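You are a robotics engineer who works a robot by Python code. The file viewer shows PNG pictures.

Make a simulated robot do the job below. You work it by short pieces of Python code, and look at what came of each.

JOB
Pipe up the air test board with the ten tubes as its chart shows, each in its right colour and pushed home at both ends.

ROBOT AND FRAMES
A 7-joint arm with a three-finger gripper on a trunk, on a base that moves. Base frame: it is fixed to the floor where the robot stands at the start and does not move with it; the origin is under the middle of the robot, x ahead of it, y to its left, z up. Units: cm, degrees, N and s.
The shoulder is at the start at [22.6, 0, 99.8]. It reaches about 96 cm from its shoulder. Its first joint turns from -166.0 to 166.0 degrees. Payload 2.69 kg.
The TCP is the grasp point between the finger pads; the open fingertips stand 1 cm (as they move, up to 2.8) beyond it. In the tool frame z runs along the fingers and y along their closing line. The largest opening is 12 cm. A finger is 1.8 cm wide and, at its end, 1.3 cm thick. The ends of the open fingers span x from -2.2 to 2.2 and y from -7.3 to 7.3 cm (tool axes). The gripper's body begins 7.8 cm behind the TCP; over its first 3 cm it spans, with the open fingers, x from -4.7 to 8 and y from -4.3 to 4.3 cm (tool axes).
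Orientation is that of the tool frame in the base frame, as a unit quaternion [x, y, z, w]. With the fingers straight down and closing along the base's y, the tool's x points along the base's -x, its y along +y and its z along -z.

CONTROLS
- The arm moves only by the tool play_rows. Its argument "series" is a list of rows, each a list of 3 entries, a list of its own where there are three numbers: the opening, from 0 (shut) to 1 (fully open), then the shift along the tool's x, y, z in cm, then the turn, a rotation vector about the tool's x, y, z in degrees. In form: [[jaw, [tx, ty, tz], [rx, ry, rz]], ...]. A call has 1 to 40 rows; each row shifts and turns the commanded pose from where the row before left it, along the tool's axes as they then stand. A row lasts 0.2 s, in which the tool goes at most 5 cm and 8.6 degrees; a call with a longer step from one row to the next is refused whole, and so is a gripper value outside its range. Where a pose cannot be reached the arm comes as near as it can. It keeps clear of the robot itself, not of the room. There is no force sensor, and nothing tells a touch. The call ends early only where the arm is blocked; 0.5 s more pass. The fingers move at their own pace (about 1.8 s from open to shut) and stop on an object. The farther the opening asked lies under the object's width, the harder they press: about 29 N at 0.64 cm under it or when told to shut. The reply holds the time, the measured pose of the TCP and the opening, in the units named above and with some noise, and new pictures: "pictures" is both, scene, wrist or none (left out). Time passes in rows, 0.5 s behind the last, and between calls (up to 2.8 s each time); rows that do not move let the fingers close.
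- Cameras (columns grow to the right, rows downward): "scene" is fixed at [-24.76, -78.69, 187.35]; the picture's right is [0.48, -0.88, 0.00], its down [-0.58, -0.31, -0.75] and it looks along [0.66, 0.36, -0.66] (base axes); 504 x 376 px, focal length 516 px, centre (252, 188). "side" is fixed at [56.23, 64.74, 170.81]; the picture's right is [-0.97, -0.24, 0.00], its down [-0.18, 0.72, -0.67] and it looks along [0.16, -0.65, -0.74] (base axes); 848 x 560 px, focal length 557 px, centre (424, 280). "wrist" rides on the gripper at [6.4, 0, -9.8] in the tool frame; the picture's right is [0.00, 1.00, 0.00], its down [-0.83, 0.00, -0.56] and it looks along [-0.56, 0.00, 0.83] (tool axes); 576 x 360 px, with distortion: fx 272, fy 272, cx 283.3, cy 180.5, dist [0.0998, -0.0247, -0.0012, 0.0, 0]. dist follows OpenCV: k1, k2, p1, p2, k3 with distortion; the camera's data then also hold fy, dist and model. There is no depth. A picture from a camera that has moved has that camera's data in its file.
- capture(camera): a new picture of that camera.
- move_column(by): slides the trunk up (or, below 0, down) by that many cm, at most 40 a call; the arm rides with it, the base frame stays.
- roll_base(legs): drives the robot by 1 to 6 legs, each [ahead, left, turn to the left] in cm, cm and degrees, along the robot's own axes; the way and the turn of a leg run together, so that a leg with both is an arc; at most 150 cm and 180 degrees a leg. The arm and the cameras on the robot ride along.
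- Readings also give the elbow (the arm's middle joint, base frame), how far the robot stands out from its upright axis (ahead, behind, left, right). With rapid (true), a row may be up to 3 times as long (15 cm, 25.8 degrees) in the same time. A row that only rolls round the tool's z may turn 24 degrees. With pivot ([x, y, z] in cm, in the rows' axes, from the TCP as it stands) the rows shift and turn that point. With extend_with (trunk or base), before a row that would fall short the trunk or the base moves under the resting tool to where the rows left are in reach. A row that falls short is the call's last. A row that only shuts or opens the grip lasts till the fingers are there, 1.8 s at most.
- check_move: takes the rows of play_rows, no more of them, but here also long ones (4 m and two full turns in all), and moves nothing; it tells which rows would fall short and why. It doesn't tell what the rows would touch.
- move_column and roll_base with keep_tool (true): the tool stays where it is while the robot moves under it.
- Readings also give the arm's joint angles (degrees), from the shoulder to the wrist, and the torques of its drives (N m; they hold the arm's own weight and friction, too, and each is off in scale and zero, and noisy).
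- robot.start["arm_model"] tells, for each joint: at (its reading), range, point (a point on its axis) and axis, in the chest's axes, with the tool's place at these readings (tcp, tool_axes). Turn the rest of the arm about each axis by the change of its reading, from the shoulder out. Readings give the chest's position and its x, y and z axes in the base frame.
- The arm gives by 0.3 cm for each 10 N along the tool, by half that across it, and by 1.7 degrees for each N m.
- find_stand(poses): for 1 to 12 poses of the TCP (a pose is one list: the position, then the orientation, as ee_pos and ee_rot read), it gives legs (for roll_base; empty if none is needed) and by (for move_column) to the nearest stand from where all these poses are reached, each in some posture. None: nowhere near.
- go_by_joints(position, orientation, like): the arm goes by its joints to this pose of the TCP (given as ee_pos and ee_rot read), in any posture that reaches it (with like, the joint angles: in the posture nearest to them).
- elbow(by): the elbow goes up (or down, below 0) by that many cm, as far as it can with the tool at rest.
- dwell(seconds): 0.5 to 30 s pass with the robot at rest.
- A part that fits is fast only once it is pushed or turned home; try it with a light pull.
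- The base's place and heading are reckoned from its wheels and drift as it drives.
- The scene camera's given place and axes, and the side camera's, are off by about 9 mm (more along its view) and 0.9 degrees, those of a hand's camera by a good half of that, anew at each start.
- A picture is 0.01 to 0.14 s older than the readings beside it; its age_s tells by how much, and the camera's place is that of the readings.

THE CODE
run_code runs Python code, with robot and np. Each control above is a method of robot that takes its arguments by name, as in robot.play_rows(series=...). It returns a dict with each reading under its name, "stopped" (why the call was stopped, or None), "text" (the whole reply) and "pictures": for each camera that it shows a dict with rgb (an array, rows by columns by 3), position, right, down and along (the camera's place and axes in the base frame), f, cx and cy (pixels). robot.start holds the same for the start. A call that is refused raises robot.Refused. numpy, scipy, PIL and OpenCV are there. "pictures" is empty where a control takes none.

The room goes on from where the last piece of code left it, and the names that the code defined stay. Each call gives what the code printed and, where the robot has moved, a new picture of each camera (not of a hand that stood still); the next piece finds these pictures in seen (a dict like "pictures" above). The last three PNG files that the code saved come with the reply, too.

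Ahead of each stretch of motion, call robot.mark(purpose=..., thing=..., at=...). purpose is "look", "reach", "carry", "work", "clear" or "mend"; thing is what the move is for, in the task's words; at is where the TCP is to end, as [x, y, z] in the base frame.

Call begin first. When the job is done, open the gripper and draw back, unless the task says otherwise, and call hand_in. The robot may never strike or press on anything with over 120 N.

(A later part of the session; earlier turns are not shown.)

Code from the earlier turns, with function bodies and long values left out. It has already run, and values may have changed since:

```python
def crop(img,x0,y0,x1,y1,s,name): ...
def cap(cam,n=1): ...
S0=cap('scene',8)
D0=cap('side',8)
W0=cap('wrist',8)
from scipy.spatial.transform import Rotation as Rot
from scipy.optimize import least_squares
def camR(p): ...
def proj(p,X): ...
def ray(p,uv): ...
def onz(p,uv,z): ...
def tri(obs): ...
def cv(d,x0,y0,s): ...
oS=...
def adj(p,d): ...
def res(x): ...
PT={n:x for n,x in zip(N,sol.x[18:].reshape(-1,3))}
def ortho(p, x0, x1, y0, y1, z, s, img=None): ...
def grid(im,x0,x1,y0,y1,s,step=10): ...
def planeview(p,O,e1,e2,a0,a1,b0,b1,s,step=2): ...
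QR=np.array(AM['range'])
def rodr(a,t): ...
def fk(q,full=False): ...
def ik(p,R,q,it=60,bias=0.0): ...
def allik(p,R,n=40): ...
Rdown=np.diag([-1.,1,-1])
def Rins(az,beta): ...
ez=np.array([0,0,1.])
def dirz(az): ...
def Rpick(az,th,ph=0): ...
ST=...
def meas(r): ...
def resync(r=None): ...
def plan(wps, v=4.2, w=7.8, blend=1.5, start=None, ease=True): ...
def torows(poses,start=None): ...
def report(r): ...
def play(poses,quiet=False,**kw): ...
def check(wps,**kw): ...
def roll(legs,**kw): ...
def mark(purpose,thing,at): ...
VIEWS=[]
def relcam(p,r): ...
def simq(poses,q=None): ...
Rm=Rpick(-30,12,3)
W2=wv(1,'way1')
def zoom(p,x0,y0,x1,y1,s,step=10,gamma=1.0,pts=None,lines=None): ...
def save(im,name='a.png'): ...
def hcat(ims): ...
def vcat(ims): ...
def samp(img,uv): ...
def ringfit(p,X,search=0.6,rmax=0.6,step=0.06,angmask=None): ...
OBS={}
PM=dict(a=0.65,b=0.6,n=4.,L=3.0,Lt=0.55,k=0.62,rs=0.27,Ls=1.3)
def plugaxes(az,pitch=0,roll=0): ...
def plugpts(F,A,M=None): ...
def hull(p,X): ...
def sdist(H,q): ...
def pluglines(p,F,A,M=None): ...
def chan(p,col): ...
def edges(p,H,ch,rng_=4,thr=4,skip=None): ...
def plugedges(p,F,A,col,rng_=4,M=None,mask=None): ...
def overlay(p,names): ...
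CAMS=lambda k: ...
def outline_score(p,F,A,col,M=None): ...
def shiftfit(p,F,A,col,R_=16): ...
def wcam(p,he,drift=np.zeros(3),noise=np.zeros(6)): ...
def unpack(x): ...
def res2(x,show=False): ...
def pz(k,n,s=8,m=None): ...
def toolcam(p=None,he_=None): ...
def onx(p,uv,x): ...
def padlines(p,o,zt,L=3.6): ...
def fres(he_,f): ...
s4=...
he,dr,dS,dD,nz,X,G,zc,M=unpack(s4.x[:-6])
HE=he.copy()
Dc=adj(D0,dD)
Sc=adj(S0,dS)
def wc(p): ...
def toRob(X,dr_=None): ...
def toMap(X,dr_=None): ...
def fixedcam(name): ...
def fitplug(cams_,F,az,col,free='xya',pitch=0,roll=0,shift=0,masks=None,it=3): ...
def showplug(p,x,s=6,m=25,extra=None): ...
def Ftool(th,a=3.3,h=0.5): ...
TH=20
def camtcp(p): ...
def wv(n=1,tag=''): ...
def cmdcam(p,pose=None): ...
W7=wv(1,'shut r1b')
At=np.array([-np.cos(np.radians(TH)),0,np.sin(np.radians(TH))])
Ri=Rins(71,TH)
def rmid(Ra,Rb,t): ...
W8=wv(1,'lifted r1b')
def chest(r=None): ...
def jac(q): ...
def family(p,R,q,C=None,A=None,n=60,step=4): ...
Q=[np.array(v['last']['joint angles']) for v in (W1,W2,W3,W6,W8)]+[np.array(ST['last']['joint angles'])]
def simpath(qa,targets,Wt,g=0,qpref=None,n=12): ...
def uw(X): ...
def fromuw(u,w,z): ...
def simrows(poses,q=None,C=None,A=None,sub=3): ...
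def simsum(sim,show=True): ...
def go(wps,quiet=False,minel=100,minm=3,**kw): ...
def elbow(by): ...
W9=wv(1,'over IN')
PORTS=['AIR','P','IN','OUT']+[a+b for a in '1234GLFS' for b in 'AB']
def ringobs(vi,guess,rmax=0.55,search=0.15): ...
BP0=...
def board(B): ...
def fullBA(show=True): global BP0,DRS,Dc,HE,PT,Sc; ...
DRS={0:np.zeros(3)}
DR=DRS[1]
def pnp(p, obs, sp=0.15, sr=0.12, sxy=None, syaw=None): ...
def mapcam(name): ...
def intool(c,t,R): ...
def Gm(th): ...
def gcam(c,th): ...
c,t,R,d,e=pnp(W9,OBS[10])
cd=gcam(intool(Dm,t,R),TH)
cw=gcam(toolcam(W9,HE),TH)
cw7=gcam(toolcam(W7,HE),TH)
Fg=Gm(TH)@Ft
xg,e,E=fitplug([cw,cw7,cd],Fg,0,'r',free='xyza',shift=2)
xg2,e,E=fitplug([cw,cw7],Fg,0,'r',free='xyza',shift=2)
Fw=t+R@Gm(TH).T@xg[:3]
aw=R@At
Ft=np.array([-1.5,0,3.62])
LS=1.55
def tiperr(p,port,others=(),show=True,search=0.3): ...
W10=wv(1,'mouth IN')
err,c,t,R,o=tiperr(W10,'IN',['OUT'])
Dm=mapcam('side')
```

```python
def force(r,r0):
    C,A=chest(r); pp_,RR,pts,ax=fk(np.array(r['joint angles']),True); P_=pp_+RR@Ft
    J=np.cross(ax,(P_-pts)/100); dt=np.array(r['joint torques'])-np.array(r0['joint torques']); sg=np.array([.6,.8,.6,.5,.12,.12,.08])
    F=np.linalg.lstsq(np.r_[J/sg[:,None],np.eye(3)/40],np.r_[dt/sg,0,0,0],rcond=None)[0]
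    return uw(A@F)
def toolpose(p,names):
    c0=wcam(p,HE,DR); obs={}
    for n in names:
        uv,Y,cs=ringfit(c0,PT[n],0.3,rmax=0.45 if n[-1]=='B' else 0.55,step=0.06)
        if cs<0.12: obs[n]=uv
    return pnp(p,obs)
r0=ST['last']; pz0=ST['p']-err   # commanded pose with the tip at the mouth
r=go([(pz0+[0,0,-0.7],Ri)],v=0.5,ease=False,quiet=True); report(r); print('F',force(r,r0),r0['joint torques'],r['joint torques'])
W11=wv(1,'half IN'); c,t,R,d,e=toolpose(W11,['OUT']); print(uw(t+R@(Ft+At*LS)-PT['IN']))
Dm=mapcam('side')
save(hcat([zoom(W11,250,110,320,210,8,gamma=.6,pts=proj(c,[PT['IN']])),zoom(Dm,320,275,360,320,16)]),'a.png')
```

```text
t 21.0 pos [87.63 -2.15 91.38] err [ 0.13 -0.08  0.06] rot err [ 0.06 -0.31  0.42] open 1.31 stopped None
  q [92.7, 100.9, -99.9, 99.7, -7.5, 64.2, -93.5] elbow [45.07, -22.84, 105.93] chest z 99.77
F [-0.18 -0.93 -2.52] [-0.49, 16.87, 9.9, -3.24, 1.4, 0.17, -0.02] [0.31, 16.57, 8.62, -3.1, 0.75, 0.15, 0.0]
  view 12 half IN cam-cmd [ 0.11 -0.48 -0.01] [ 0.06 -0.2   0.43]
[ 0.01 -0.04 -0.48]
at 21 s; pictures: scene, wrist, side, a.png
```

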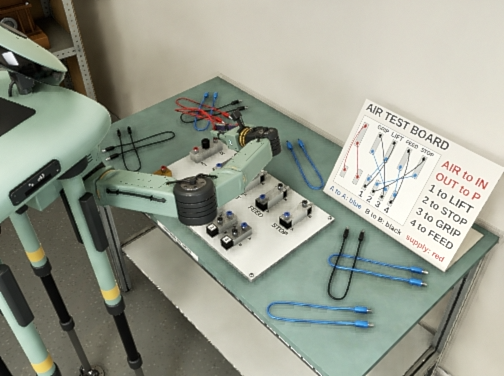

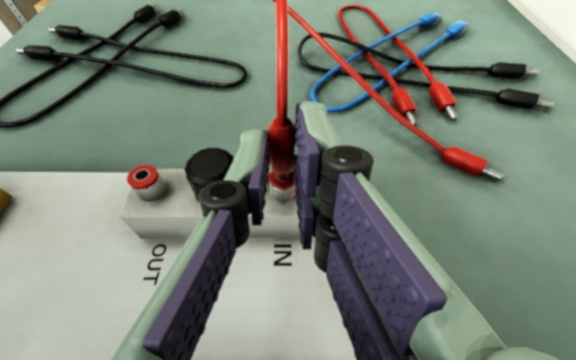

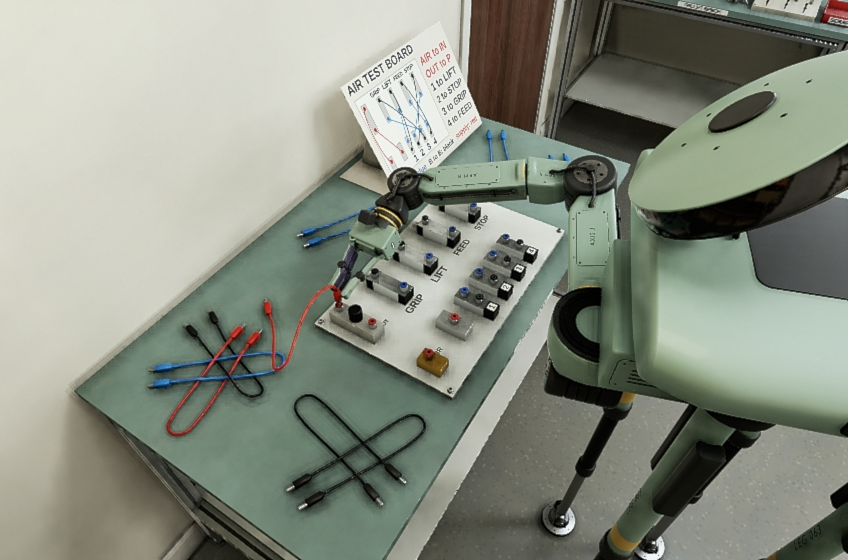

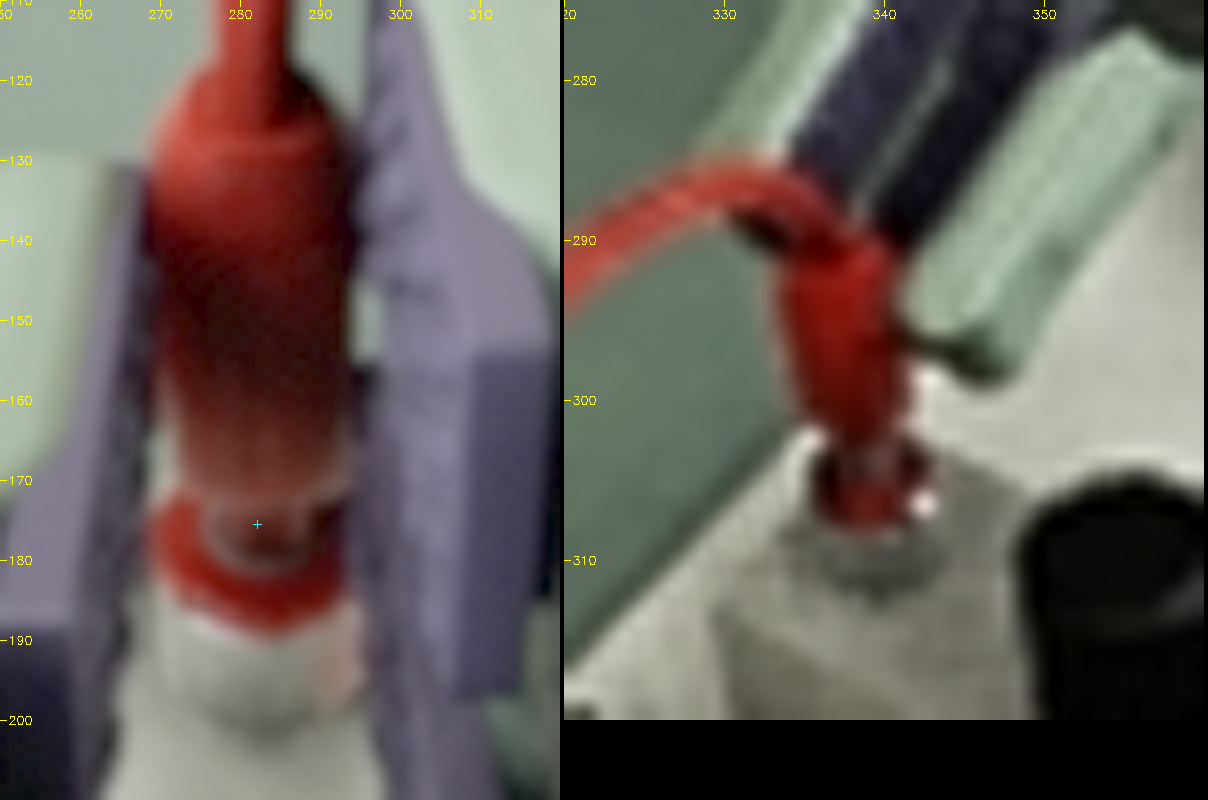

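```python
ims=[]
for dz in (-1.3,-1.75):
    r=go([(pz0+[0,0,dz],Ri)],v=0.4,ease=False,quiet=True); report(r); F=force(r,r0); print('F',F,r['joint torques'])
    W=wv(1,'push IN'); c,t,R,d,e=toolpose(W,['OUT']); print(uw(t+R@(Ft+At*LS)-PT['IN']),proj(c,[PT['OUT']]))
    Dm=mapcam('side'); ims.append(hcat([zoom(W,250,110,320,200,7,gamma=.6,pts=proj(c,[PT['IN']])),zoom(Dm,320,280,360,320,15)]))
    if abs(F[2])>22: break
save(vcat(ims),'a.png')
```

```text
t 21.7 pos [87.56 -2.22 90.99] err [ 0.06 -0.15  0.27] rot err [ 0.31 -0.44  0.25] open 1.31 stopped None
  q [92.8, 100.2, -100.1, 99.8, -7.8, 63.8, -93.9] elbow [44.94, -22.93, 105.45] chest z 99.78
F [-2.58 -0.67 -6.97] [0.07, 16.59, 6.3, -1.93, -0.24, 0.72, 0.1]
  view 13 push IN cam-cmd [ 0.05 -0.47  0.12] [ 0.28 -0.4   0.31]
[-0.01 -0.04 -0.95] [[138.41 169.82]]
t 22.6 pos [87.63 -2.12 90.8 ] err [ 0.13 -0.05  0.53] rot err [ 0.58 -0.33  0.46] open 1.31 stopped None
  q [92.6, 99.8, -100.3, 99.5, -7.8, 64.0, -94.0] elbow [44.89, -22.68, 105.33] chest z 99.76
F [ -0.75   0.29 -12.3 ] [-0.29, 15.37, 4.57, -2.2, -1.37, 0.15, -0.03]
  view 14 push IN cam-cmd [ 0.01 -0.28  0.34] [ 0.52 -0.4   0.27]
[-0.1   0.06 -1.25] [[137.31 168.07]]
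at 23 s; pictures: scene, wrist, side, a.png
```

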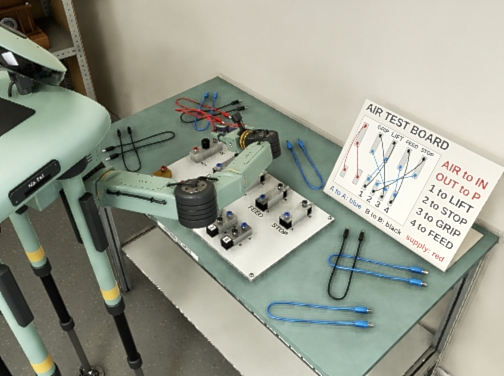

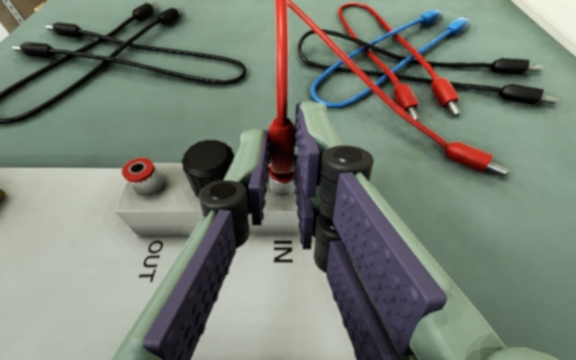

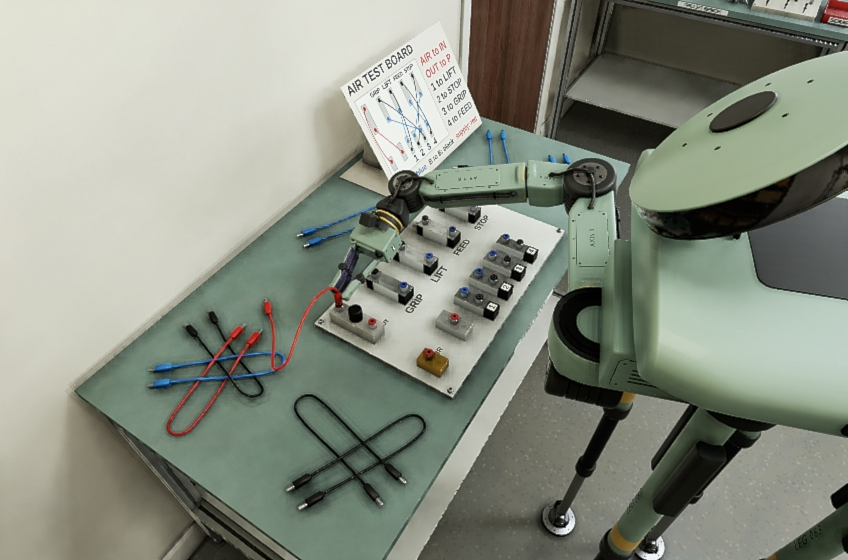

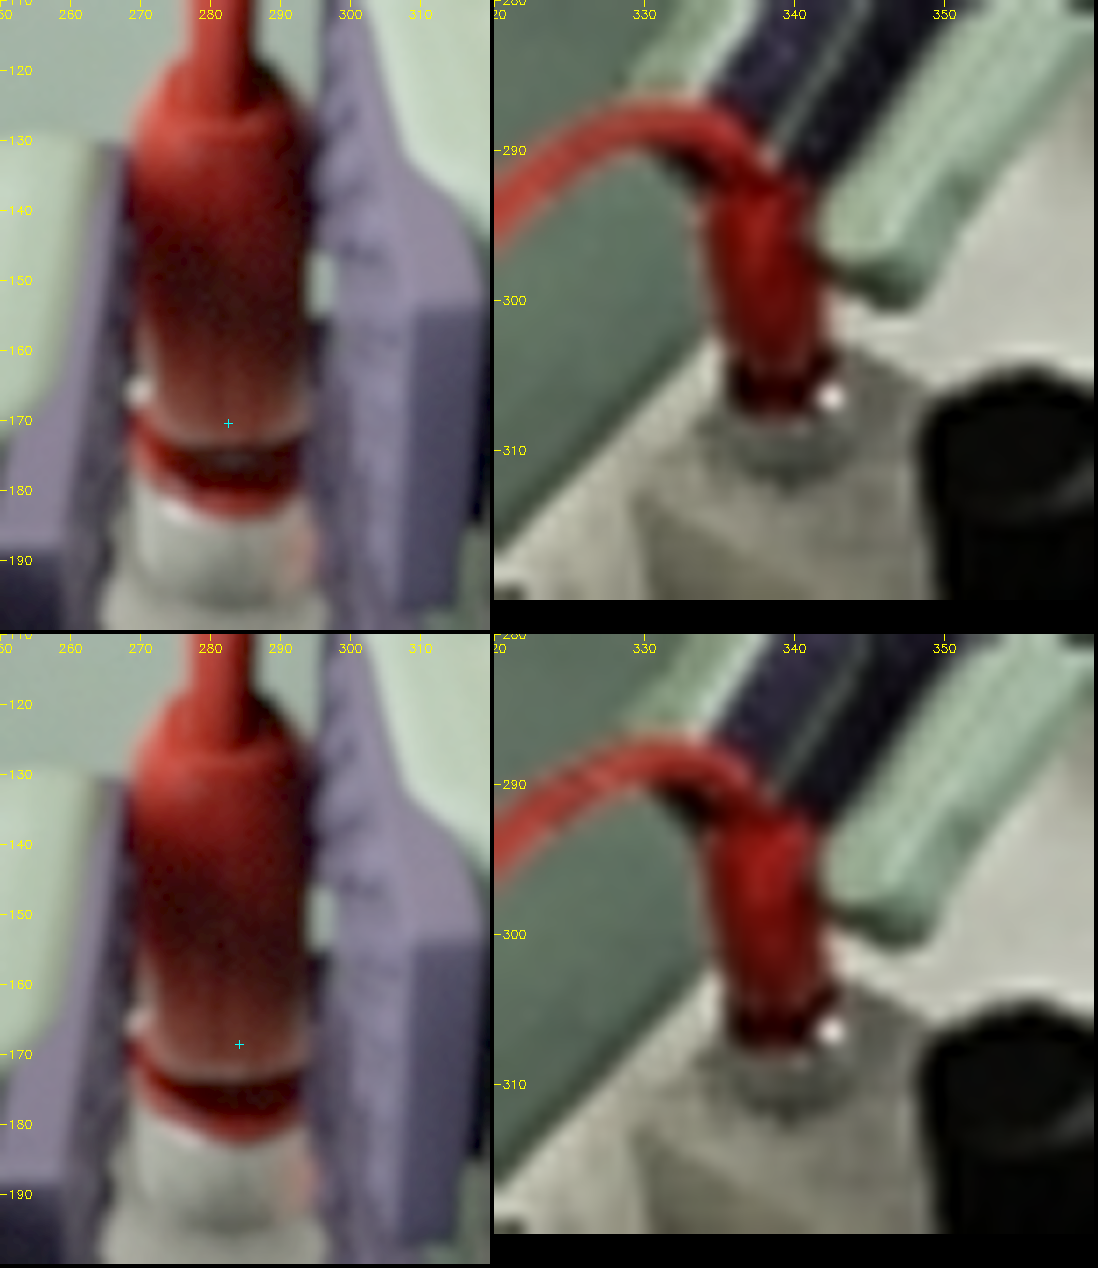

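```python
ims=[]
for dz in (-2.2,):
    r=go([(pz0+[0,0,dz],Ri)],v=0.3,ease=False,quiet=True); report(r); F=force(r,r0); print('F',F,r['joint torques'])
    W=wv(1,'push IN'); c,t,R,d,e=toolpose(W,['OUT']); print(uw(t+R@(Ft+At*LS)-PT['IN']),proj(c,[PT['OUT']]))
    Dm=mapcam('side'); ims.append(hcat([zoom(W,250,110,320,200,7,gamma=.6,pts=proj(c,[PT['IN']])),zoom(Dm,320,280,360,320,15)]))
save(vcat(ims),'a.png')
```

```text
t 23.5 pos [87.63 -2.13 90.26] err [ 0.13 -0.06  0.44] rot err [ 0.41 -0.25  0.39] open 1.31 stopped None
  q [92.6, 99.5, -100.6, 99.5, -8.1, 63.9, -94.1] elbow [45.35, -23.19, 105.09] chest z 99.74
F [ -1.06   0.6  -11.88] [-0.08, 15.19, 4.62, -1.74, -1.23, 0.2, 0.05]
  view 15 push IN cam-cmd [ 0.14 -0.5   0.29] [ 0.63 -0.4   0.32]
[-0.03 -0.01 -1.56] [[133.91 163.31]]
at 24 s; pictures: scene, wrist, side, a.png
```

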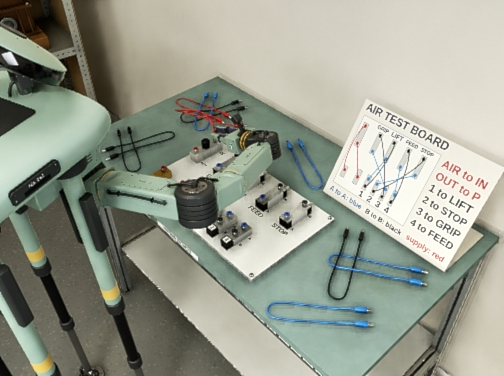

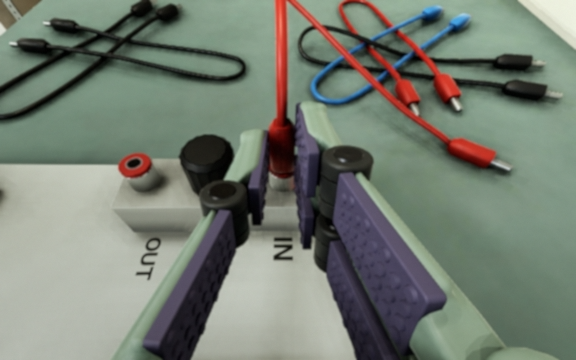

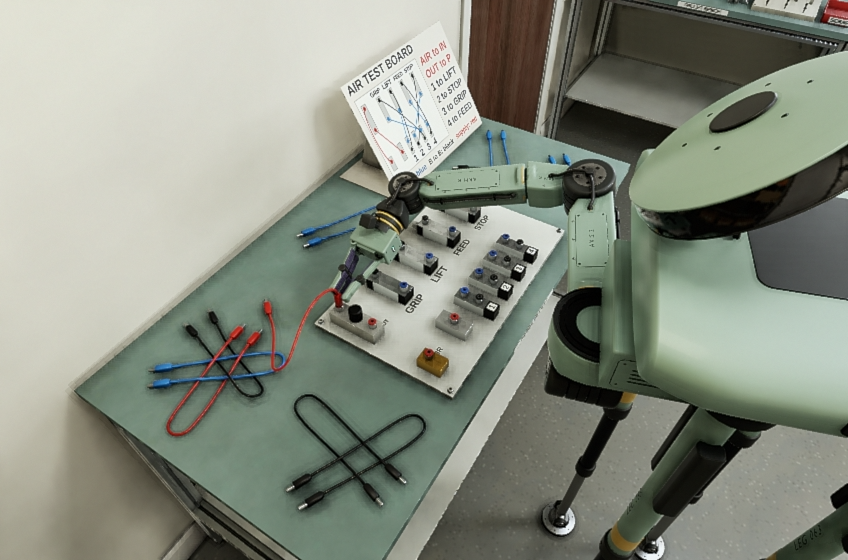

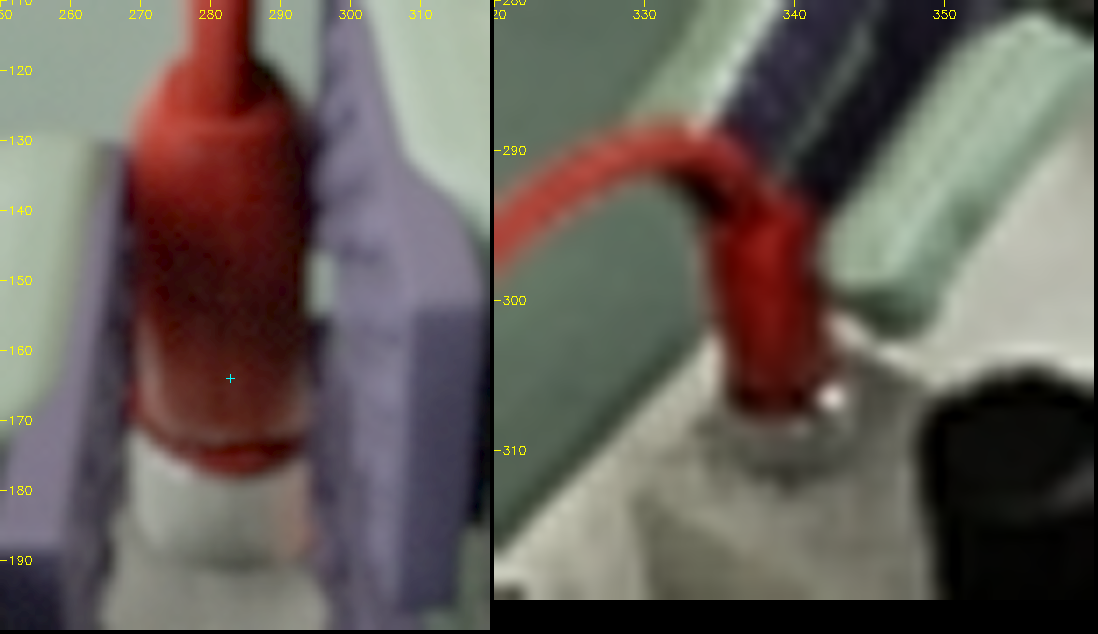

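```python
ims=[]
for dz in (-2.5,-1.2):
    r=go([(pz0+[0,0,dz],Ri)],v=0.5,ease=False,quiet=True); report(r); F=force(r,r0); print('F',F,r['joint torques'])
    W=wv(1,'push IN'); c,t,R,d,e=toolpose(W,['OUT']); print(uw(t+R@(Ft+At*LS)-PT['IN']),proj(c,[PT['OUT']]))
    Dm=mapcam('side'); ims.append(hcat([zoom(W,250,110,320,200,7,gamma=.6,pts=proj(c,[PT['IN']])),zoom(Dm,320,280,360,320,15)]))
save(vcat(ims),'a.png')
```

```text
t 24.0 pos [87.62 -2.13 90.24] err [ 0.12 -0.06  0.72] rot err [ 0.89 -0.54  0.25] open 1.31 stopped None
  q [92.5, 99.7, -101.1, 99.4, -7.3, 63.8, -95.0] elbow [45.11, -22.77, 105.25] chest z 99.81
F [ -1.27  -0.07 -17.63] [0.07, 15.15, 1.78, -1.86, -2.59, 0.11, -0.02]
  view 16 push IN cam-cmd [ 0.04 -0.39  0.75] [ 0.91 -0.55  0.17]
[-0.03 -0.   -1.56] [[133.7  163.41]]
t 25.1 pos [87.74 -2.11 90.67] err [ 0.24 -0.04 -0.15] rot err [-0.67  0.38  0.31] open 1.31 stopped None
  q [92.4, 101.2, -100.7, 99.8, -7.9, 63.8, -93.6] elbow [45.13, -22.59, 106.1] chest z 99.74
F [-0.15  0.12 10.25] [0.05, 18.38, 14.82, -2.82, 3.67, 0.33, 0.02]
  view 17 push IN cam-cmd [ 0.11 -0.37 -0.34] [-0.72  0.37  0.38]
[-0.03 -0.04 -1.38] [[135.51 165.88]]
at 25 s; pictures: scene, wrist, side, a.png
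```

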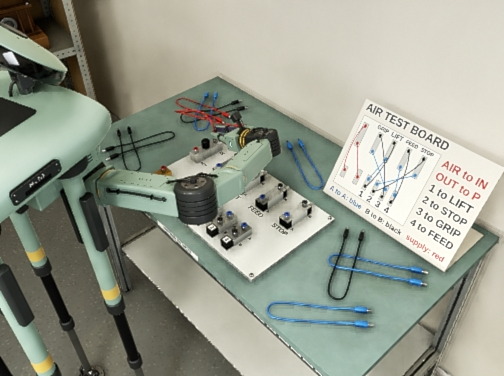

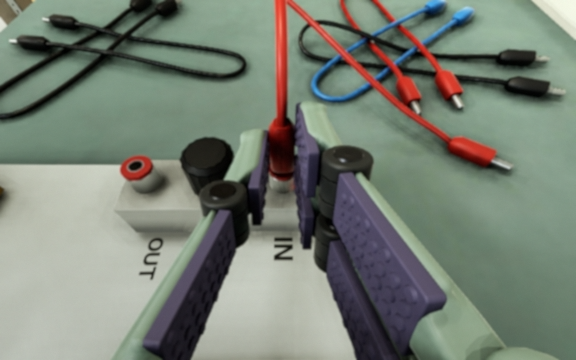

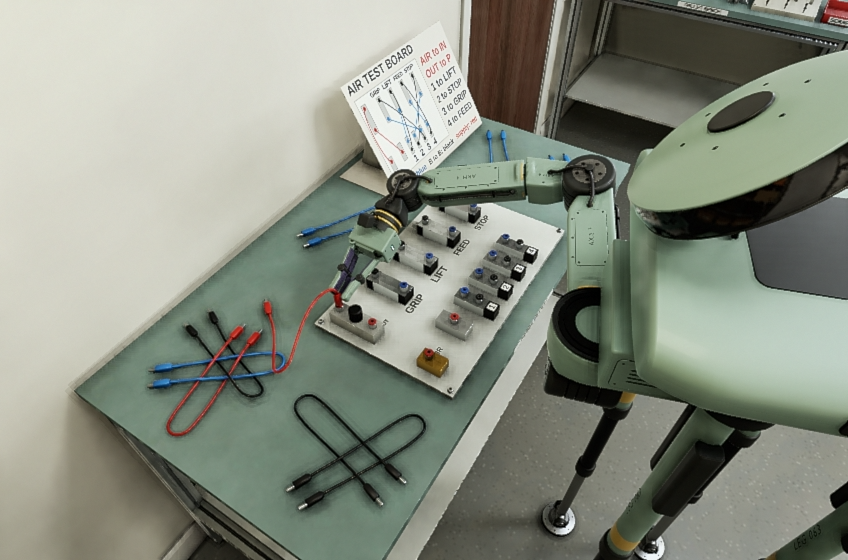

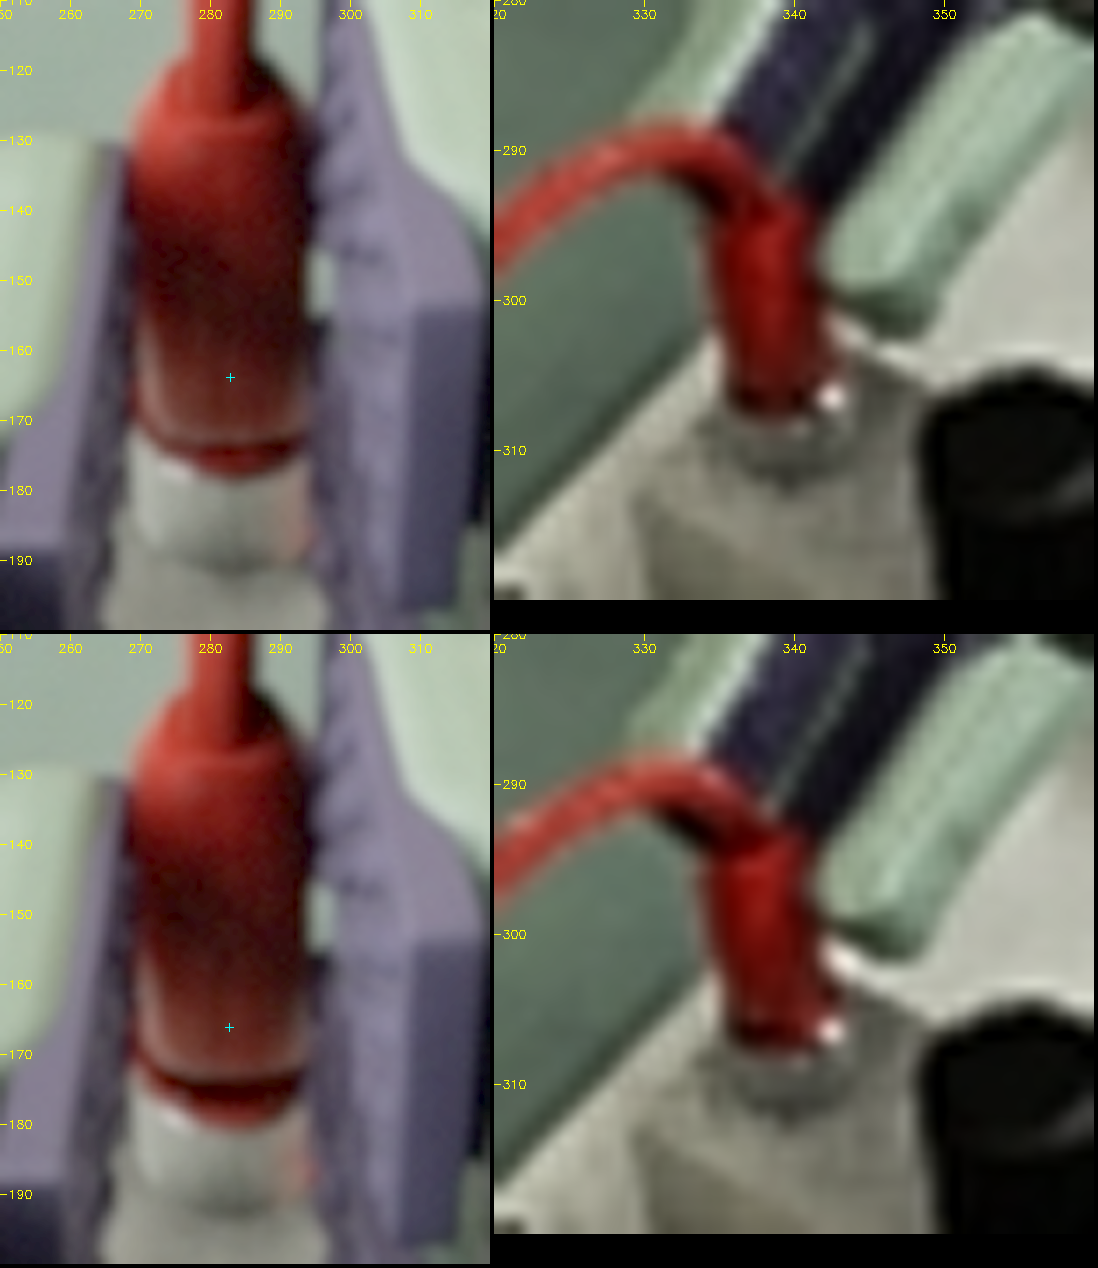

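```python
ims=[]
for wps in ([(pz0+[0,0,-1.7],Ri)],[(pz0+[0,0,-2.35],Ri)]):
    r=go(wps,v=0.5,ease=False,quiet=True); F=force(r,r0); print('F',F,r['joint torques'])
    W=wv(1,'push IN'); c,t,R,d,e=toolpose(W,['OUT']); print(uw(t+R@(Ft+At*LS)-PT['IN']),proj(c,[PT['OUT']]))
    ims.append(zoom(W,250,110,320,200,7,gamma=.6,pts=proj(c,[PT['IN']])))
save(hcat(ims),'a.png')
# where is the free end?
Dm=mapcam('side'); Sm=mapcam('scene')
save(hcat([zoom(Dm,240,280,310,380,9),zoom(W,420,120,530,190,8,gamma=.8)]),'b.png')
```

```text
F [0.08 2.48 0.15] [-0.59, 16.75, 10.48, -1.41, 1.67, 0.09, 0.0]
  view 18 push IN cam-cmd [ 0.06 -0.26  0.09] [-0.28  0.1   0.29]
[-0.1   0.08 -1.44] [[135.66 166.73]]
F [ -3.51   0.71 -13.92] [0.44, 14.68, 3.61, -0.15, -1.71, 0.79, -0.01]
  view 19 push IN cam-cmd [-0.   -0.42  0.58] [ 0.72 -0.58  0.08]
[-0.02  0.01 -1.55] [[133.27 163.97]]
at 26 s; pictures: scene, wrist, side, a.png, b.png
```

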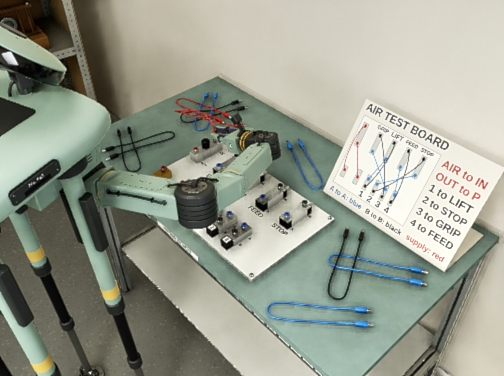

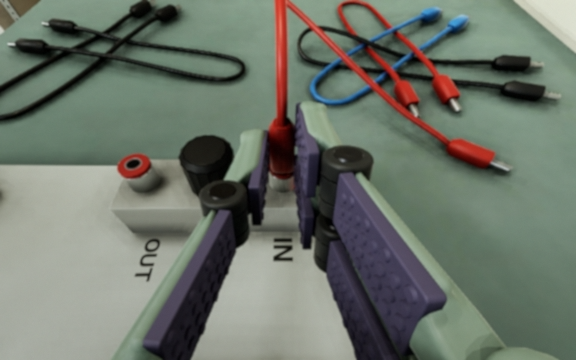

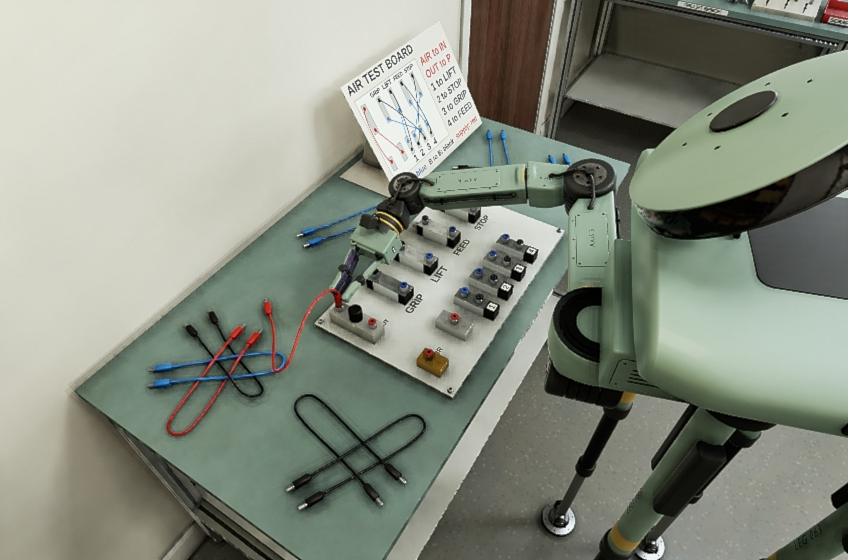

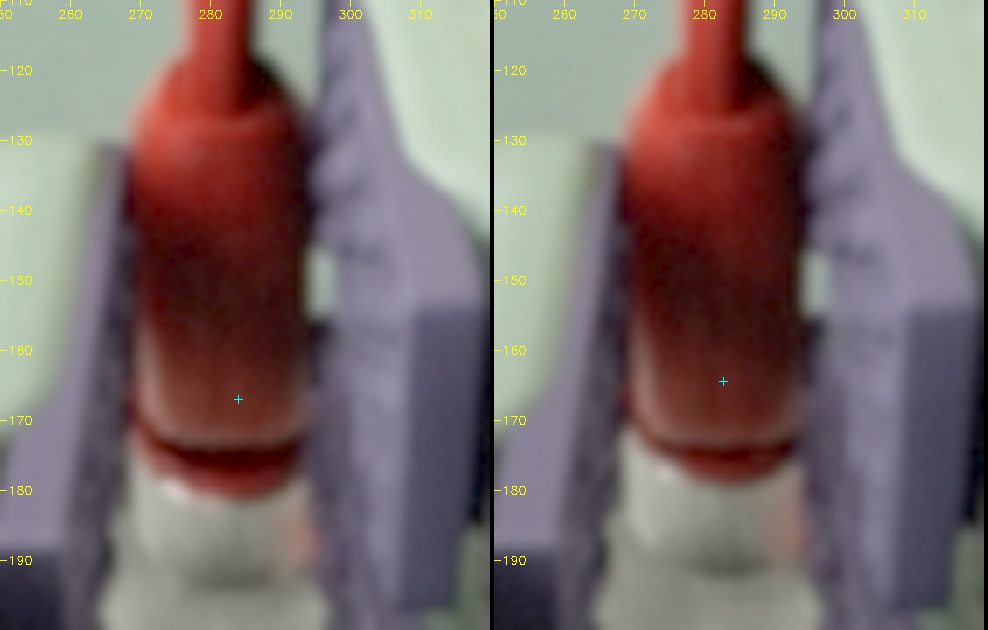

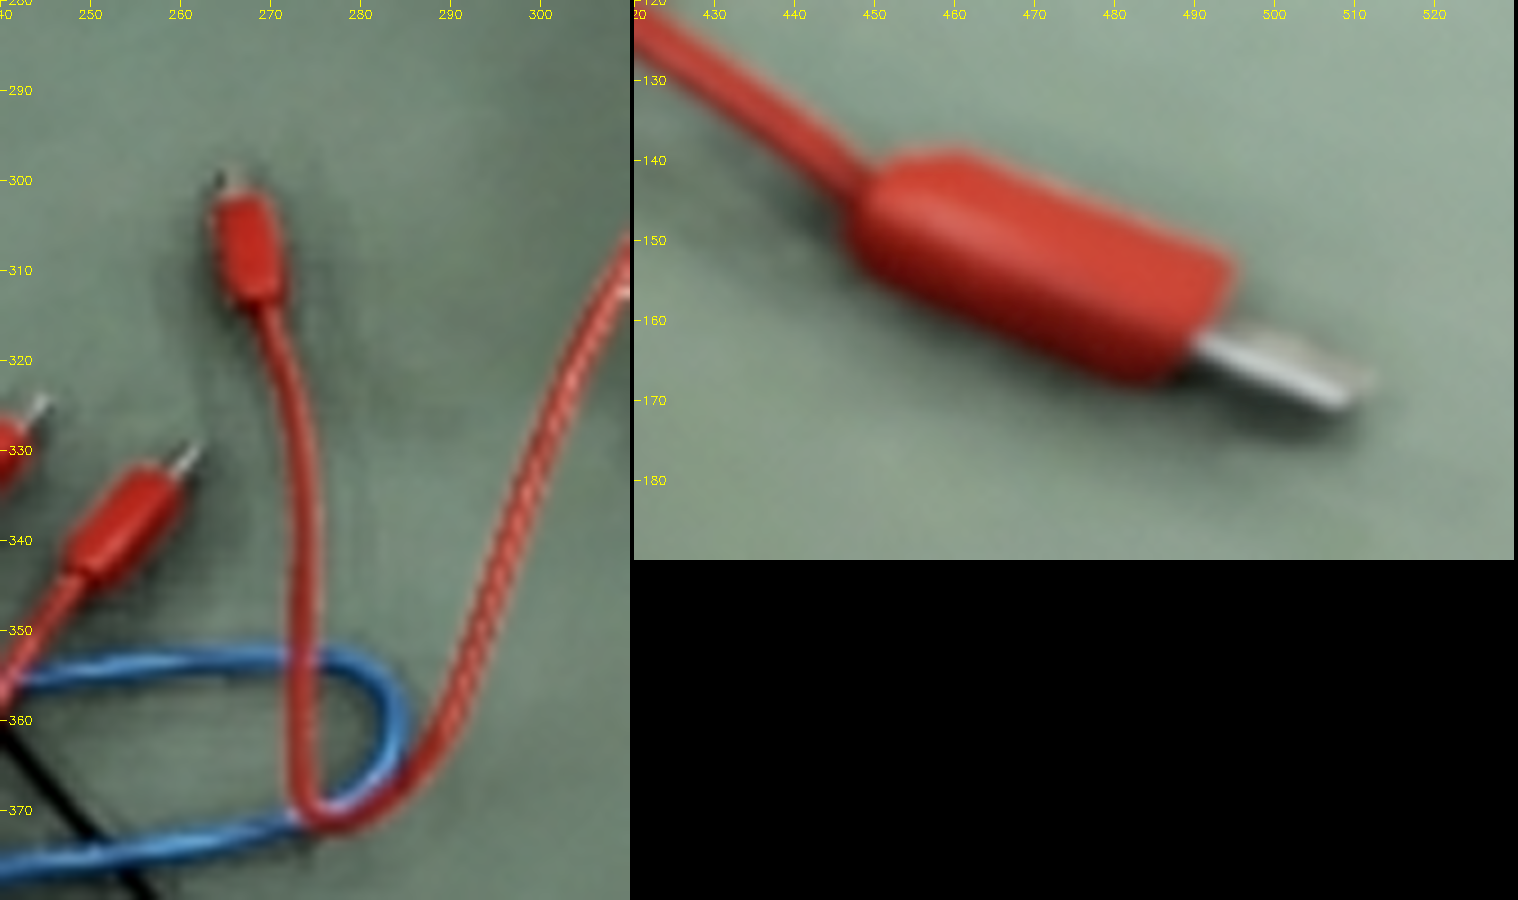

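```python
ZC=82.65
def truepose(p):
    # best estimate of the tool pose in the robot frame from both readings
    t1,R1=camtcp(p); t2,R2=meas(p['last']); return (t1+t2)/2,rmid(R1,R2,0.5)
def bestcam(p,mapf=True):
    t,R=truepose(p); d=DR if p['epoch']==ST['epoch'] else DRS.get(p['epoch'],p.get('DR'))
    if mapf: t=toMap(t,d); R=rodr(ez,np.radians(d[2]))@R
    return cmdcam(p,(t,R))
def twopt(obs_tip,obs_rear):
    a,e1=tri(obs_tip); b,e2=tri(obs_rear); s=(a-b)/np.linalg.norm(a-b); print('len',np.linalg.norm(a-b).round(2),np.round(e1,1),np.round(e2,1))
    return np.r_[(a+b)/2+s*(PM['L']-LS)/2,np.degrees(np.arctan2(s[1],s[0])),np.degrees(np.arcsin(-s[2])),0]
x=twopt([(c,np.array([511,168.5])),(Dm,np.array([265.5,298.5]))],[(c,np.array([448,146.5])),(Dm,np.array([269,314.]))]); print(x)
x,e,E=fitplug([c,Dm],x[:3],x[3],'r',free='xyzapr',pitch=x[4],shift=2); print(x,e)
def pickpose(x,th=None,a=3.65,h=0.47):
    th=TH if th is None else th
    R=rodr(ez,-np.radians(DR[2]))@Rpick(x[3],th); return toRob(x[:3])-R@Ftool(th,a,h),R
pp,Rp=pickpose(x); print(pp)
back=-dirz(71)
mark('clear','red tube',pz0+back*3+[0,0,2])
ps=[(pz0+[0,0,-1.8],Ri,0.0),(pz0+[0,0,-1.8],Ri,0.2)]
ps+=plan([(pz0+back*2.5+[0,0,0.2],Ri),(pz0+back*3+[1.5,0,5],rmid(Ri,Rp,0.15))],start=ps[-1],v=2.5)
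simsum(simrows(ps)); r=play(ps)
W=wv(1,'released IN'); Dm=mapcam('side')
save(hcat([zoom(W,200,100,400,300,4,gamma=.7),zoom(Dm,230,250,400,400,6,step=20)]),'a.png')
```

```text
len 4.31 [0.5 0.1] [1.1 0.4]
[105.85  -0.24  82.5  -56.4   -3.33   0.  ]
[105.86  -0.18  82.45 -52.43   3.14  -5.17] 0.5357133831801598
[103.86   1.61  85.31]
  sim: min elbow z 105.5, end elbow [ 46.78 -20.93 112.27], end q [ 89. 111. -96.  92. -11.  73. -94.], margins [ 71.  13.  46.  47. 153.  42.  78.], reach err 0.00
t 28.2 pos [87.99 -5.06 97.09] err [-0.03 -0.15  0.07] rot err [-0.11  0.15  0.39] open 2.38 stopped None
  q [89.5, 110.4, -95.2, 91.8, -12.0, 74.1, -93.2] elbow [47.26, -20.95, 112.03] chest z 99.76
  view 20 released IN cam-cmd [ 0.06 -0.37  0.11] [-0.11 -0.06  0.38]
at 28 s; pictures: scene, wrist, side, a.png
```

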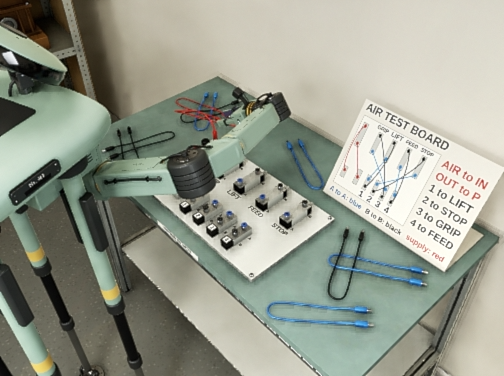

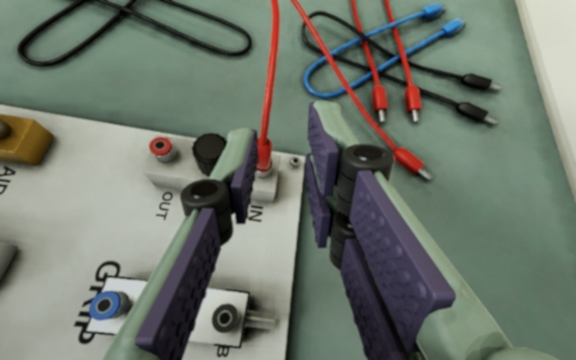

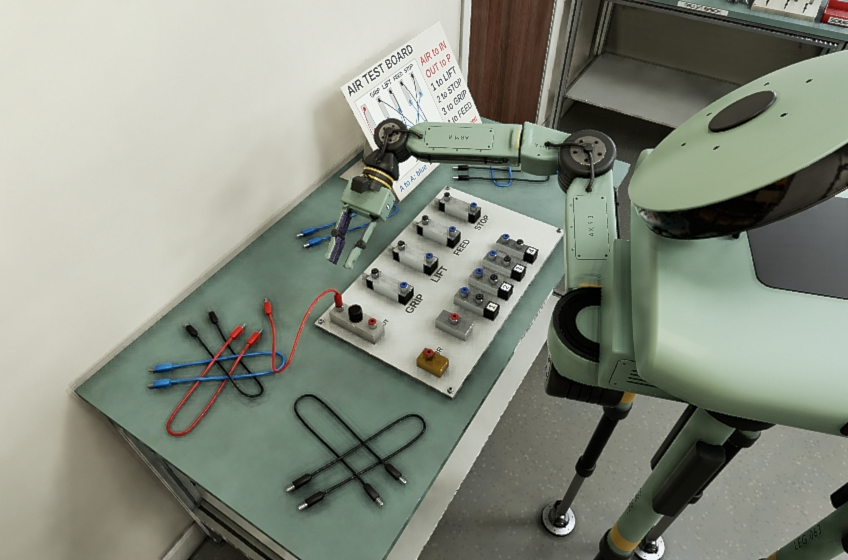

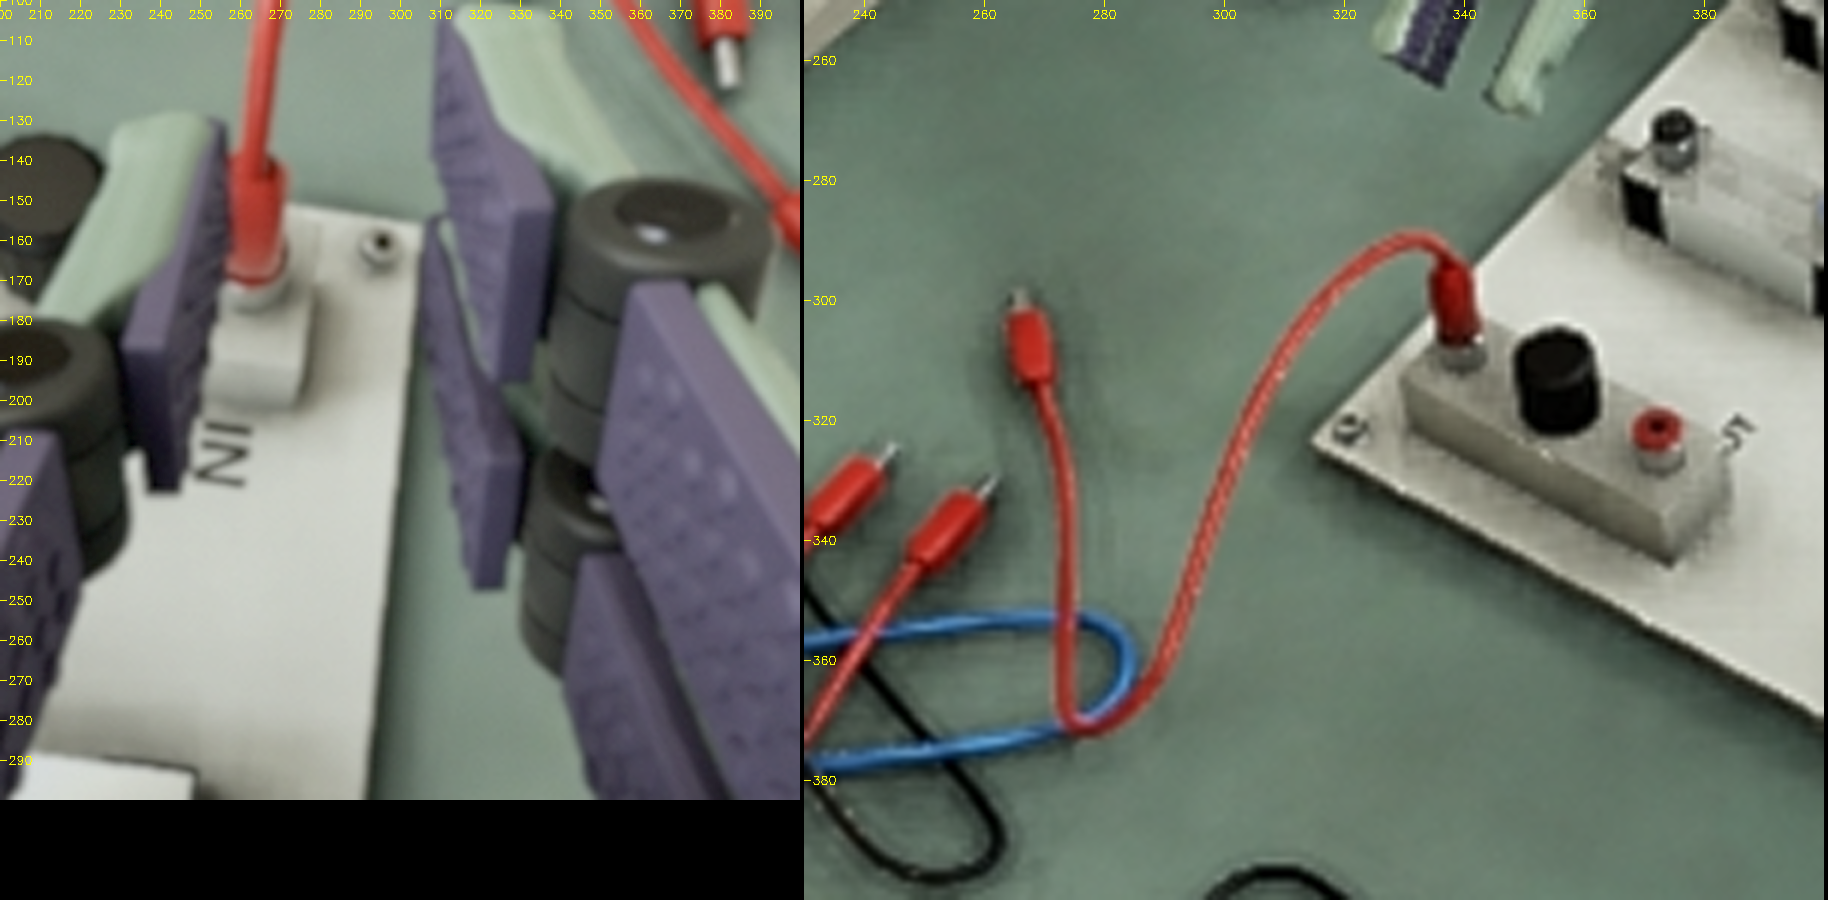

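```python
x[2]=ZC; pp,Rp=pickpose(x)
def inspose(port,az,dz=0,th=None):
    # tool pose with the stem's tip dz above the mouth
    R=Rins(az,TH if th is None else th); return toRob(PT[port])+[0,0,dz]-R@(Ft+At*LS),R
for az in (40,55,71):
    pi_,Ri=inspose('AIR',az,2.5)
    simsum(simrows(plan([(pp+[-1,0,8],rmid(ST['R'],Rp,0.8)),(pp,Rp),(pp+[0,0,10],Rp),(pi_,Ri),(pi_-[0,0,4],Ri)])))
mark('reach','red tube',pp)
r=go([(pp+[-2,-1.5,9],rmid(ST['R'],Rp,0.8),0.22),(pp+[0,0,3],Rp)])
W=wv(1,'hover r1a'); c=bestcam(W); Dm=mapcam('side')
x1,e,E=fitplug([c],x[:3],x[3],'r',shift=10); print(x1,e)
save(showplug(c,x1,7,40),'a.png')
```

```text
sim: min elbow z 106.0, end elbow [ 14.45  -8.31 105.99], end q [149. 101. -97. 154. -19.  35. -84.], margins [ 14. -14.  26.  -8.  96.  41.  74.], reach err 0.00
  sim: min elbow z 106.8, end elbow [ 19.44 -13.6  106.75], end q [137. 102. -98. 145. -14.  47. -91.], margins [ 26. -12.  26.   2.  96.  41.  74.], reach err 0.00
  sim: min elbow z 108.0, end elbow [ 26.   -17.96 107.96], end q [ 125.  104. -100.  135.  -10.   59.  -98.], margins [ 39. -11.  26.  12.  96.  41.  74.], reach err 0.00
  sim: min elbow z 112.7, end elbow [ 66.69  -4.58 121.02], end q [  42.  129. -120.   87.  -68.   67.  -94.], margins [76. -5. 27. 56. 96. 41. 72.], reach err 0.00
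Traceback (most recent call last):
  File "code37", line 10, in <module>
    r=go([(pp+[-2,-1.5,9],rmid(ST['R'],Rp,0.8),0.22),(pp+[0,0,3],Rp)])
  File "code26", line 23, in go
    if ze<minel or mg.min()<minm or er>0.3: raise RuntimeError('path refused by my own test: elbow %.1f margins %s err %.2f'%(ze,mg,er))
                                            ^^^^^^^^^^^^^^^^^^^^^^^^^^^^^^^^^^^^^^^^^^^^^^^^^^^^^^^^^^^^^^^^^^^^^^^^^^^^^^^^^^^^^^^^^^^^
RuntimeError: path refused by my own test: elbow 112.7 margins [76.06 -5.27 27.36 55.65 96.35 40.54 72.27] err 0.00
at 28 s; pictures: none, as the robot has not moved
```

```python
KL=[15.,0.25]
def simrows(poses,q=None,C=None,A=None,sub=2):
    if C is None: C,A=chest()
    q=np.array(ST['last']['joint angles'] if q is None else q,float); p0,R0=fk(q); out=[]
    for p1,R1,j in poses:
        p1,R1=A.T@(p1-C),A.T@R1; rv=Rot.from_matrix(R0.T@R1).as_rotvec()
        for t in np.linspace(0,1,sub+1)[1:]:
            p=p0+(p1-p0)*t; R=R0@Rot.from_rotvec(rv*t).as_matrix()
            for k in range(3):
                pp_,RR,pts,ax=fk(q,True); e=np.r_[p-pp_,25*Rot.from_matrix(R@RR.T).as_rotvec()]; J=np.r_[np.cross(ax,pp_-pts).T,25*ax.T]
                Ji=J.T@np.linalg.inv(J@J.T+0.05*np.eye(6)); dq=np.degrees(Ji@e)
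                if k==0:
                    g=np.maximum(QR[:,0]+KL[0]-q,0)-np.maximum(q-QR[:,1]+KL[0],0); dq+=(np.eye(7)-Ji@J)@(g*KL[1]*2/sub)
                over=(q+dq>QR[:,1])|(q+dq<QR[:,0])
                if over.any():
                    fix=np.where(over,np.clip(q+dq,QR[:,0],QR[:,1])-q,0); Jf=J*(~over); dq=fix+np.degrees(Jf.T@np.linalg.solve(Jf@Jf.T+0.5*np.eye(6),e-J@np.radians(fix)))
                q=np.clip(q+dq,QR[:,0],QR[:,1])
        pp_,RR,pts,ax=fk(q,True); out.append((q.copy(),pts@A.T+C,np.linalg.norm(pp_-p1)+25*Rot.from_matrix(R1@RR.T).magnitude())); p0,R0=p1,R1
    return out
for KL in ([15,.25],[15,.6],[20,.25],[20,.5],[12,1.],[17,.5]):
    a=simrows(plan([(np.array([80,8,101.]),Rm,0.45)],start=(np.array([74.75,32.2,103.9]),Rdown,1)),Q[0])[-1][0]
    b=simrows(plan([VIEWS[10]['cmd']],start=(*VIEWS[9]['cmd'],0)),VIEWS[9]['last']['joint angles'])[-1][0]
    c_=simrows(ps,VIEWS[19]['last']['joint angles'])[-1][0]
    print(KL,(a-Q[1])[1].round(1),(b-VIEWS[10]['last']['joint angles'])[1].round(1),(c_-VIEWS[20]['last']['joint angles'])[1].round(1))
Dm=mapcam('side'); Sm=mapcam('scene')
print('knob',tri([(Dc,np.array([355.6,309.5])),(wcam(W2,HE,DR),np.array([241,139.5])),(wcam(W8,HE,DR),np.array([91,101.]))]))
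print('coil1',tri([(Dc,np.array([491.6,306.6])),(Sc,np.array([184.6,204.2])),(wcam(W0,HE),np.array([16.8,125.6]))]))
```

```text
[15, 0.25] -2.3 2.0 0.4
[15, 0.6] 0.1 1.4 0.3
[20, 0.25] -1.4 0.6 -0.5
[20, 0.5] 0.2 -0.6 -1.3
[12, 1.0] -1.7 2.3 0.5
[17, 0.5] 0.1 0.8 -0.2
knob (array([85.16,  1.81, 88.73]), [np.float64(0.6178566210821446), np.float64(1.386707197127545), np.float64(0.7218686070668325)])
coil1 (array([59.79, -7.34, 85.7 ]), [np.float64(0.4252560784749536), np.float64(0.11040873964315266), np.float64(1.12961169376236)])
at 28 s; pictures: none, as the robot has not moved
```

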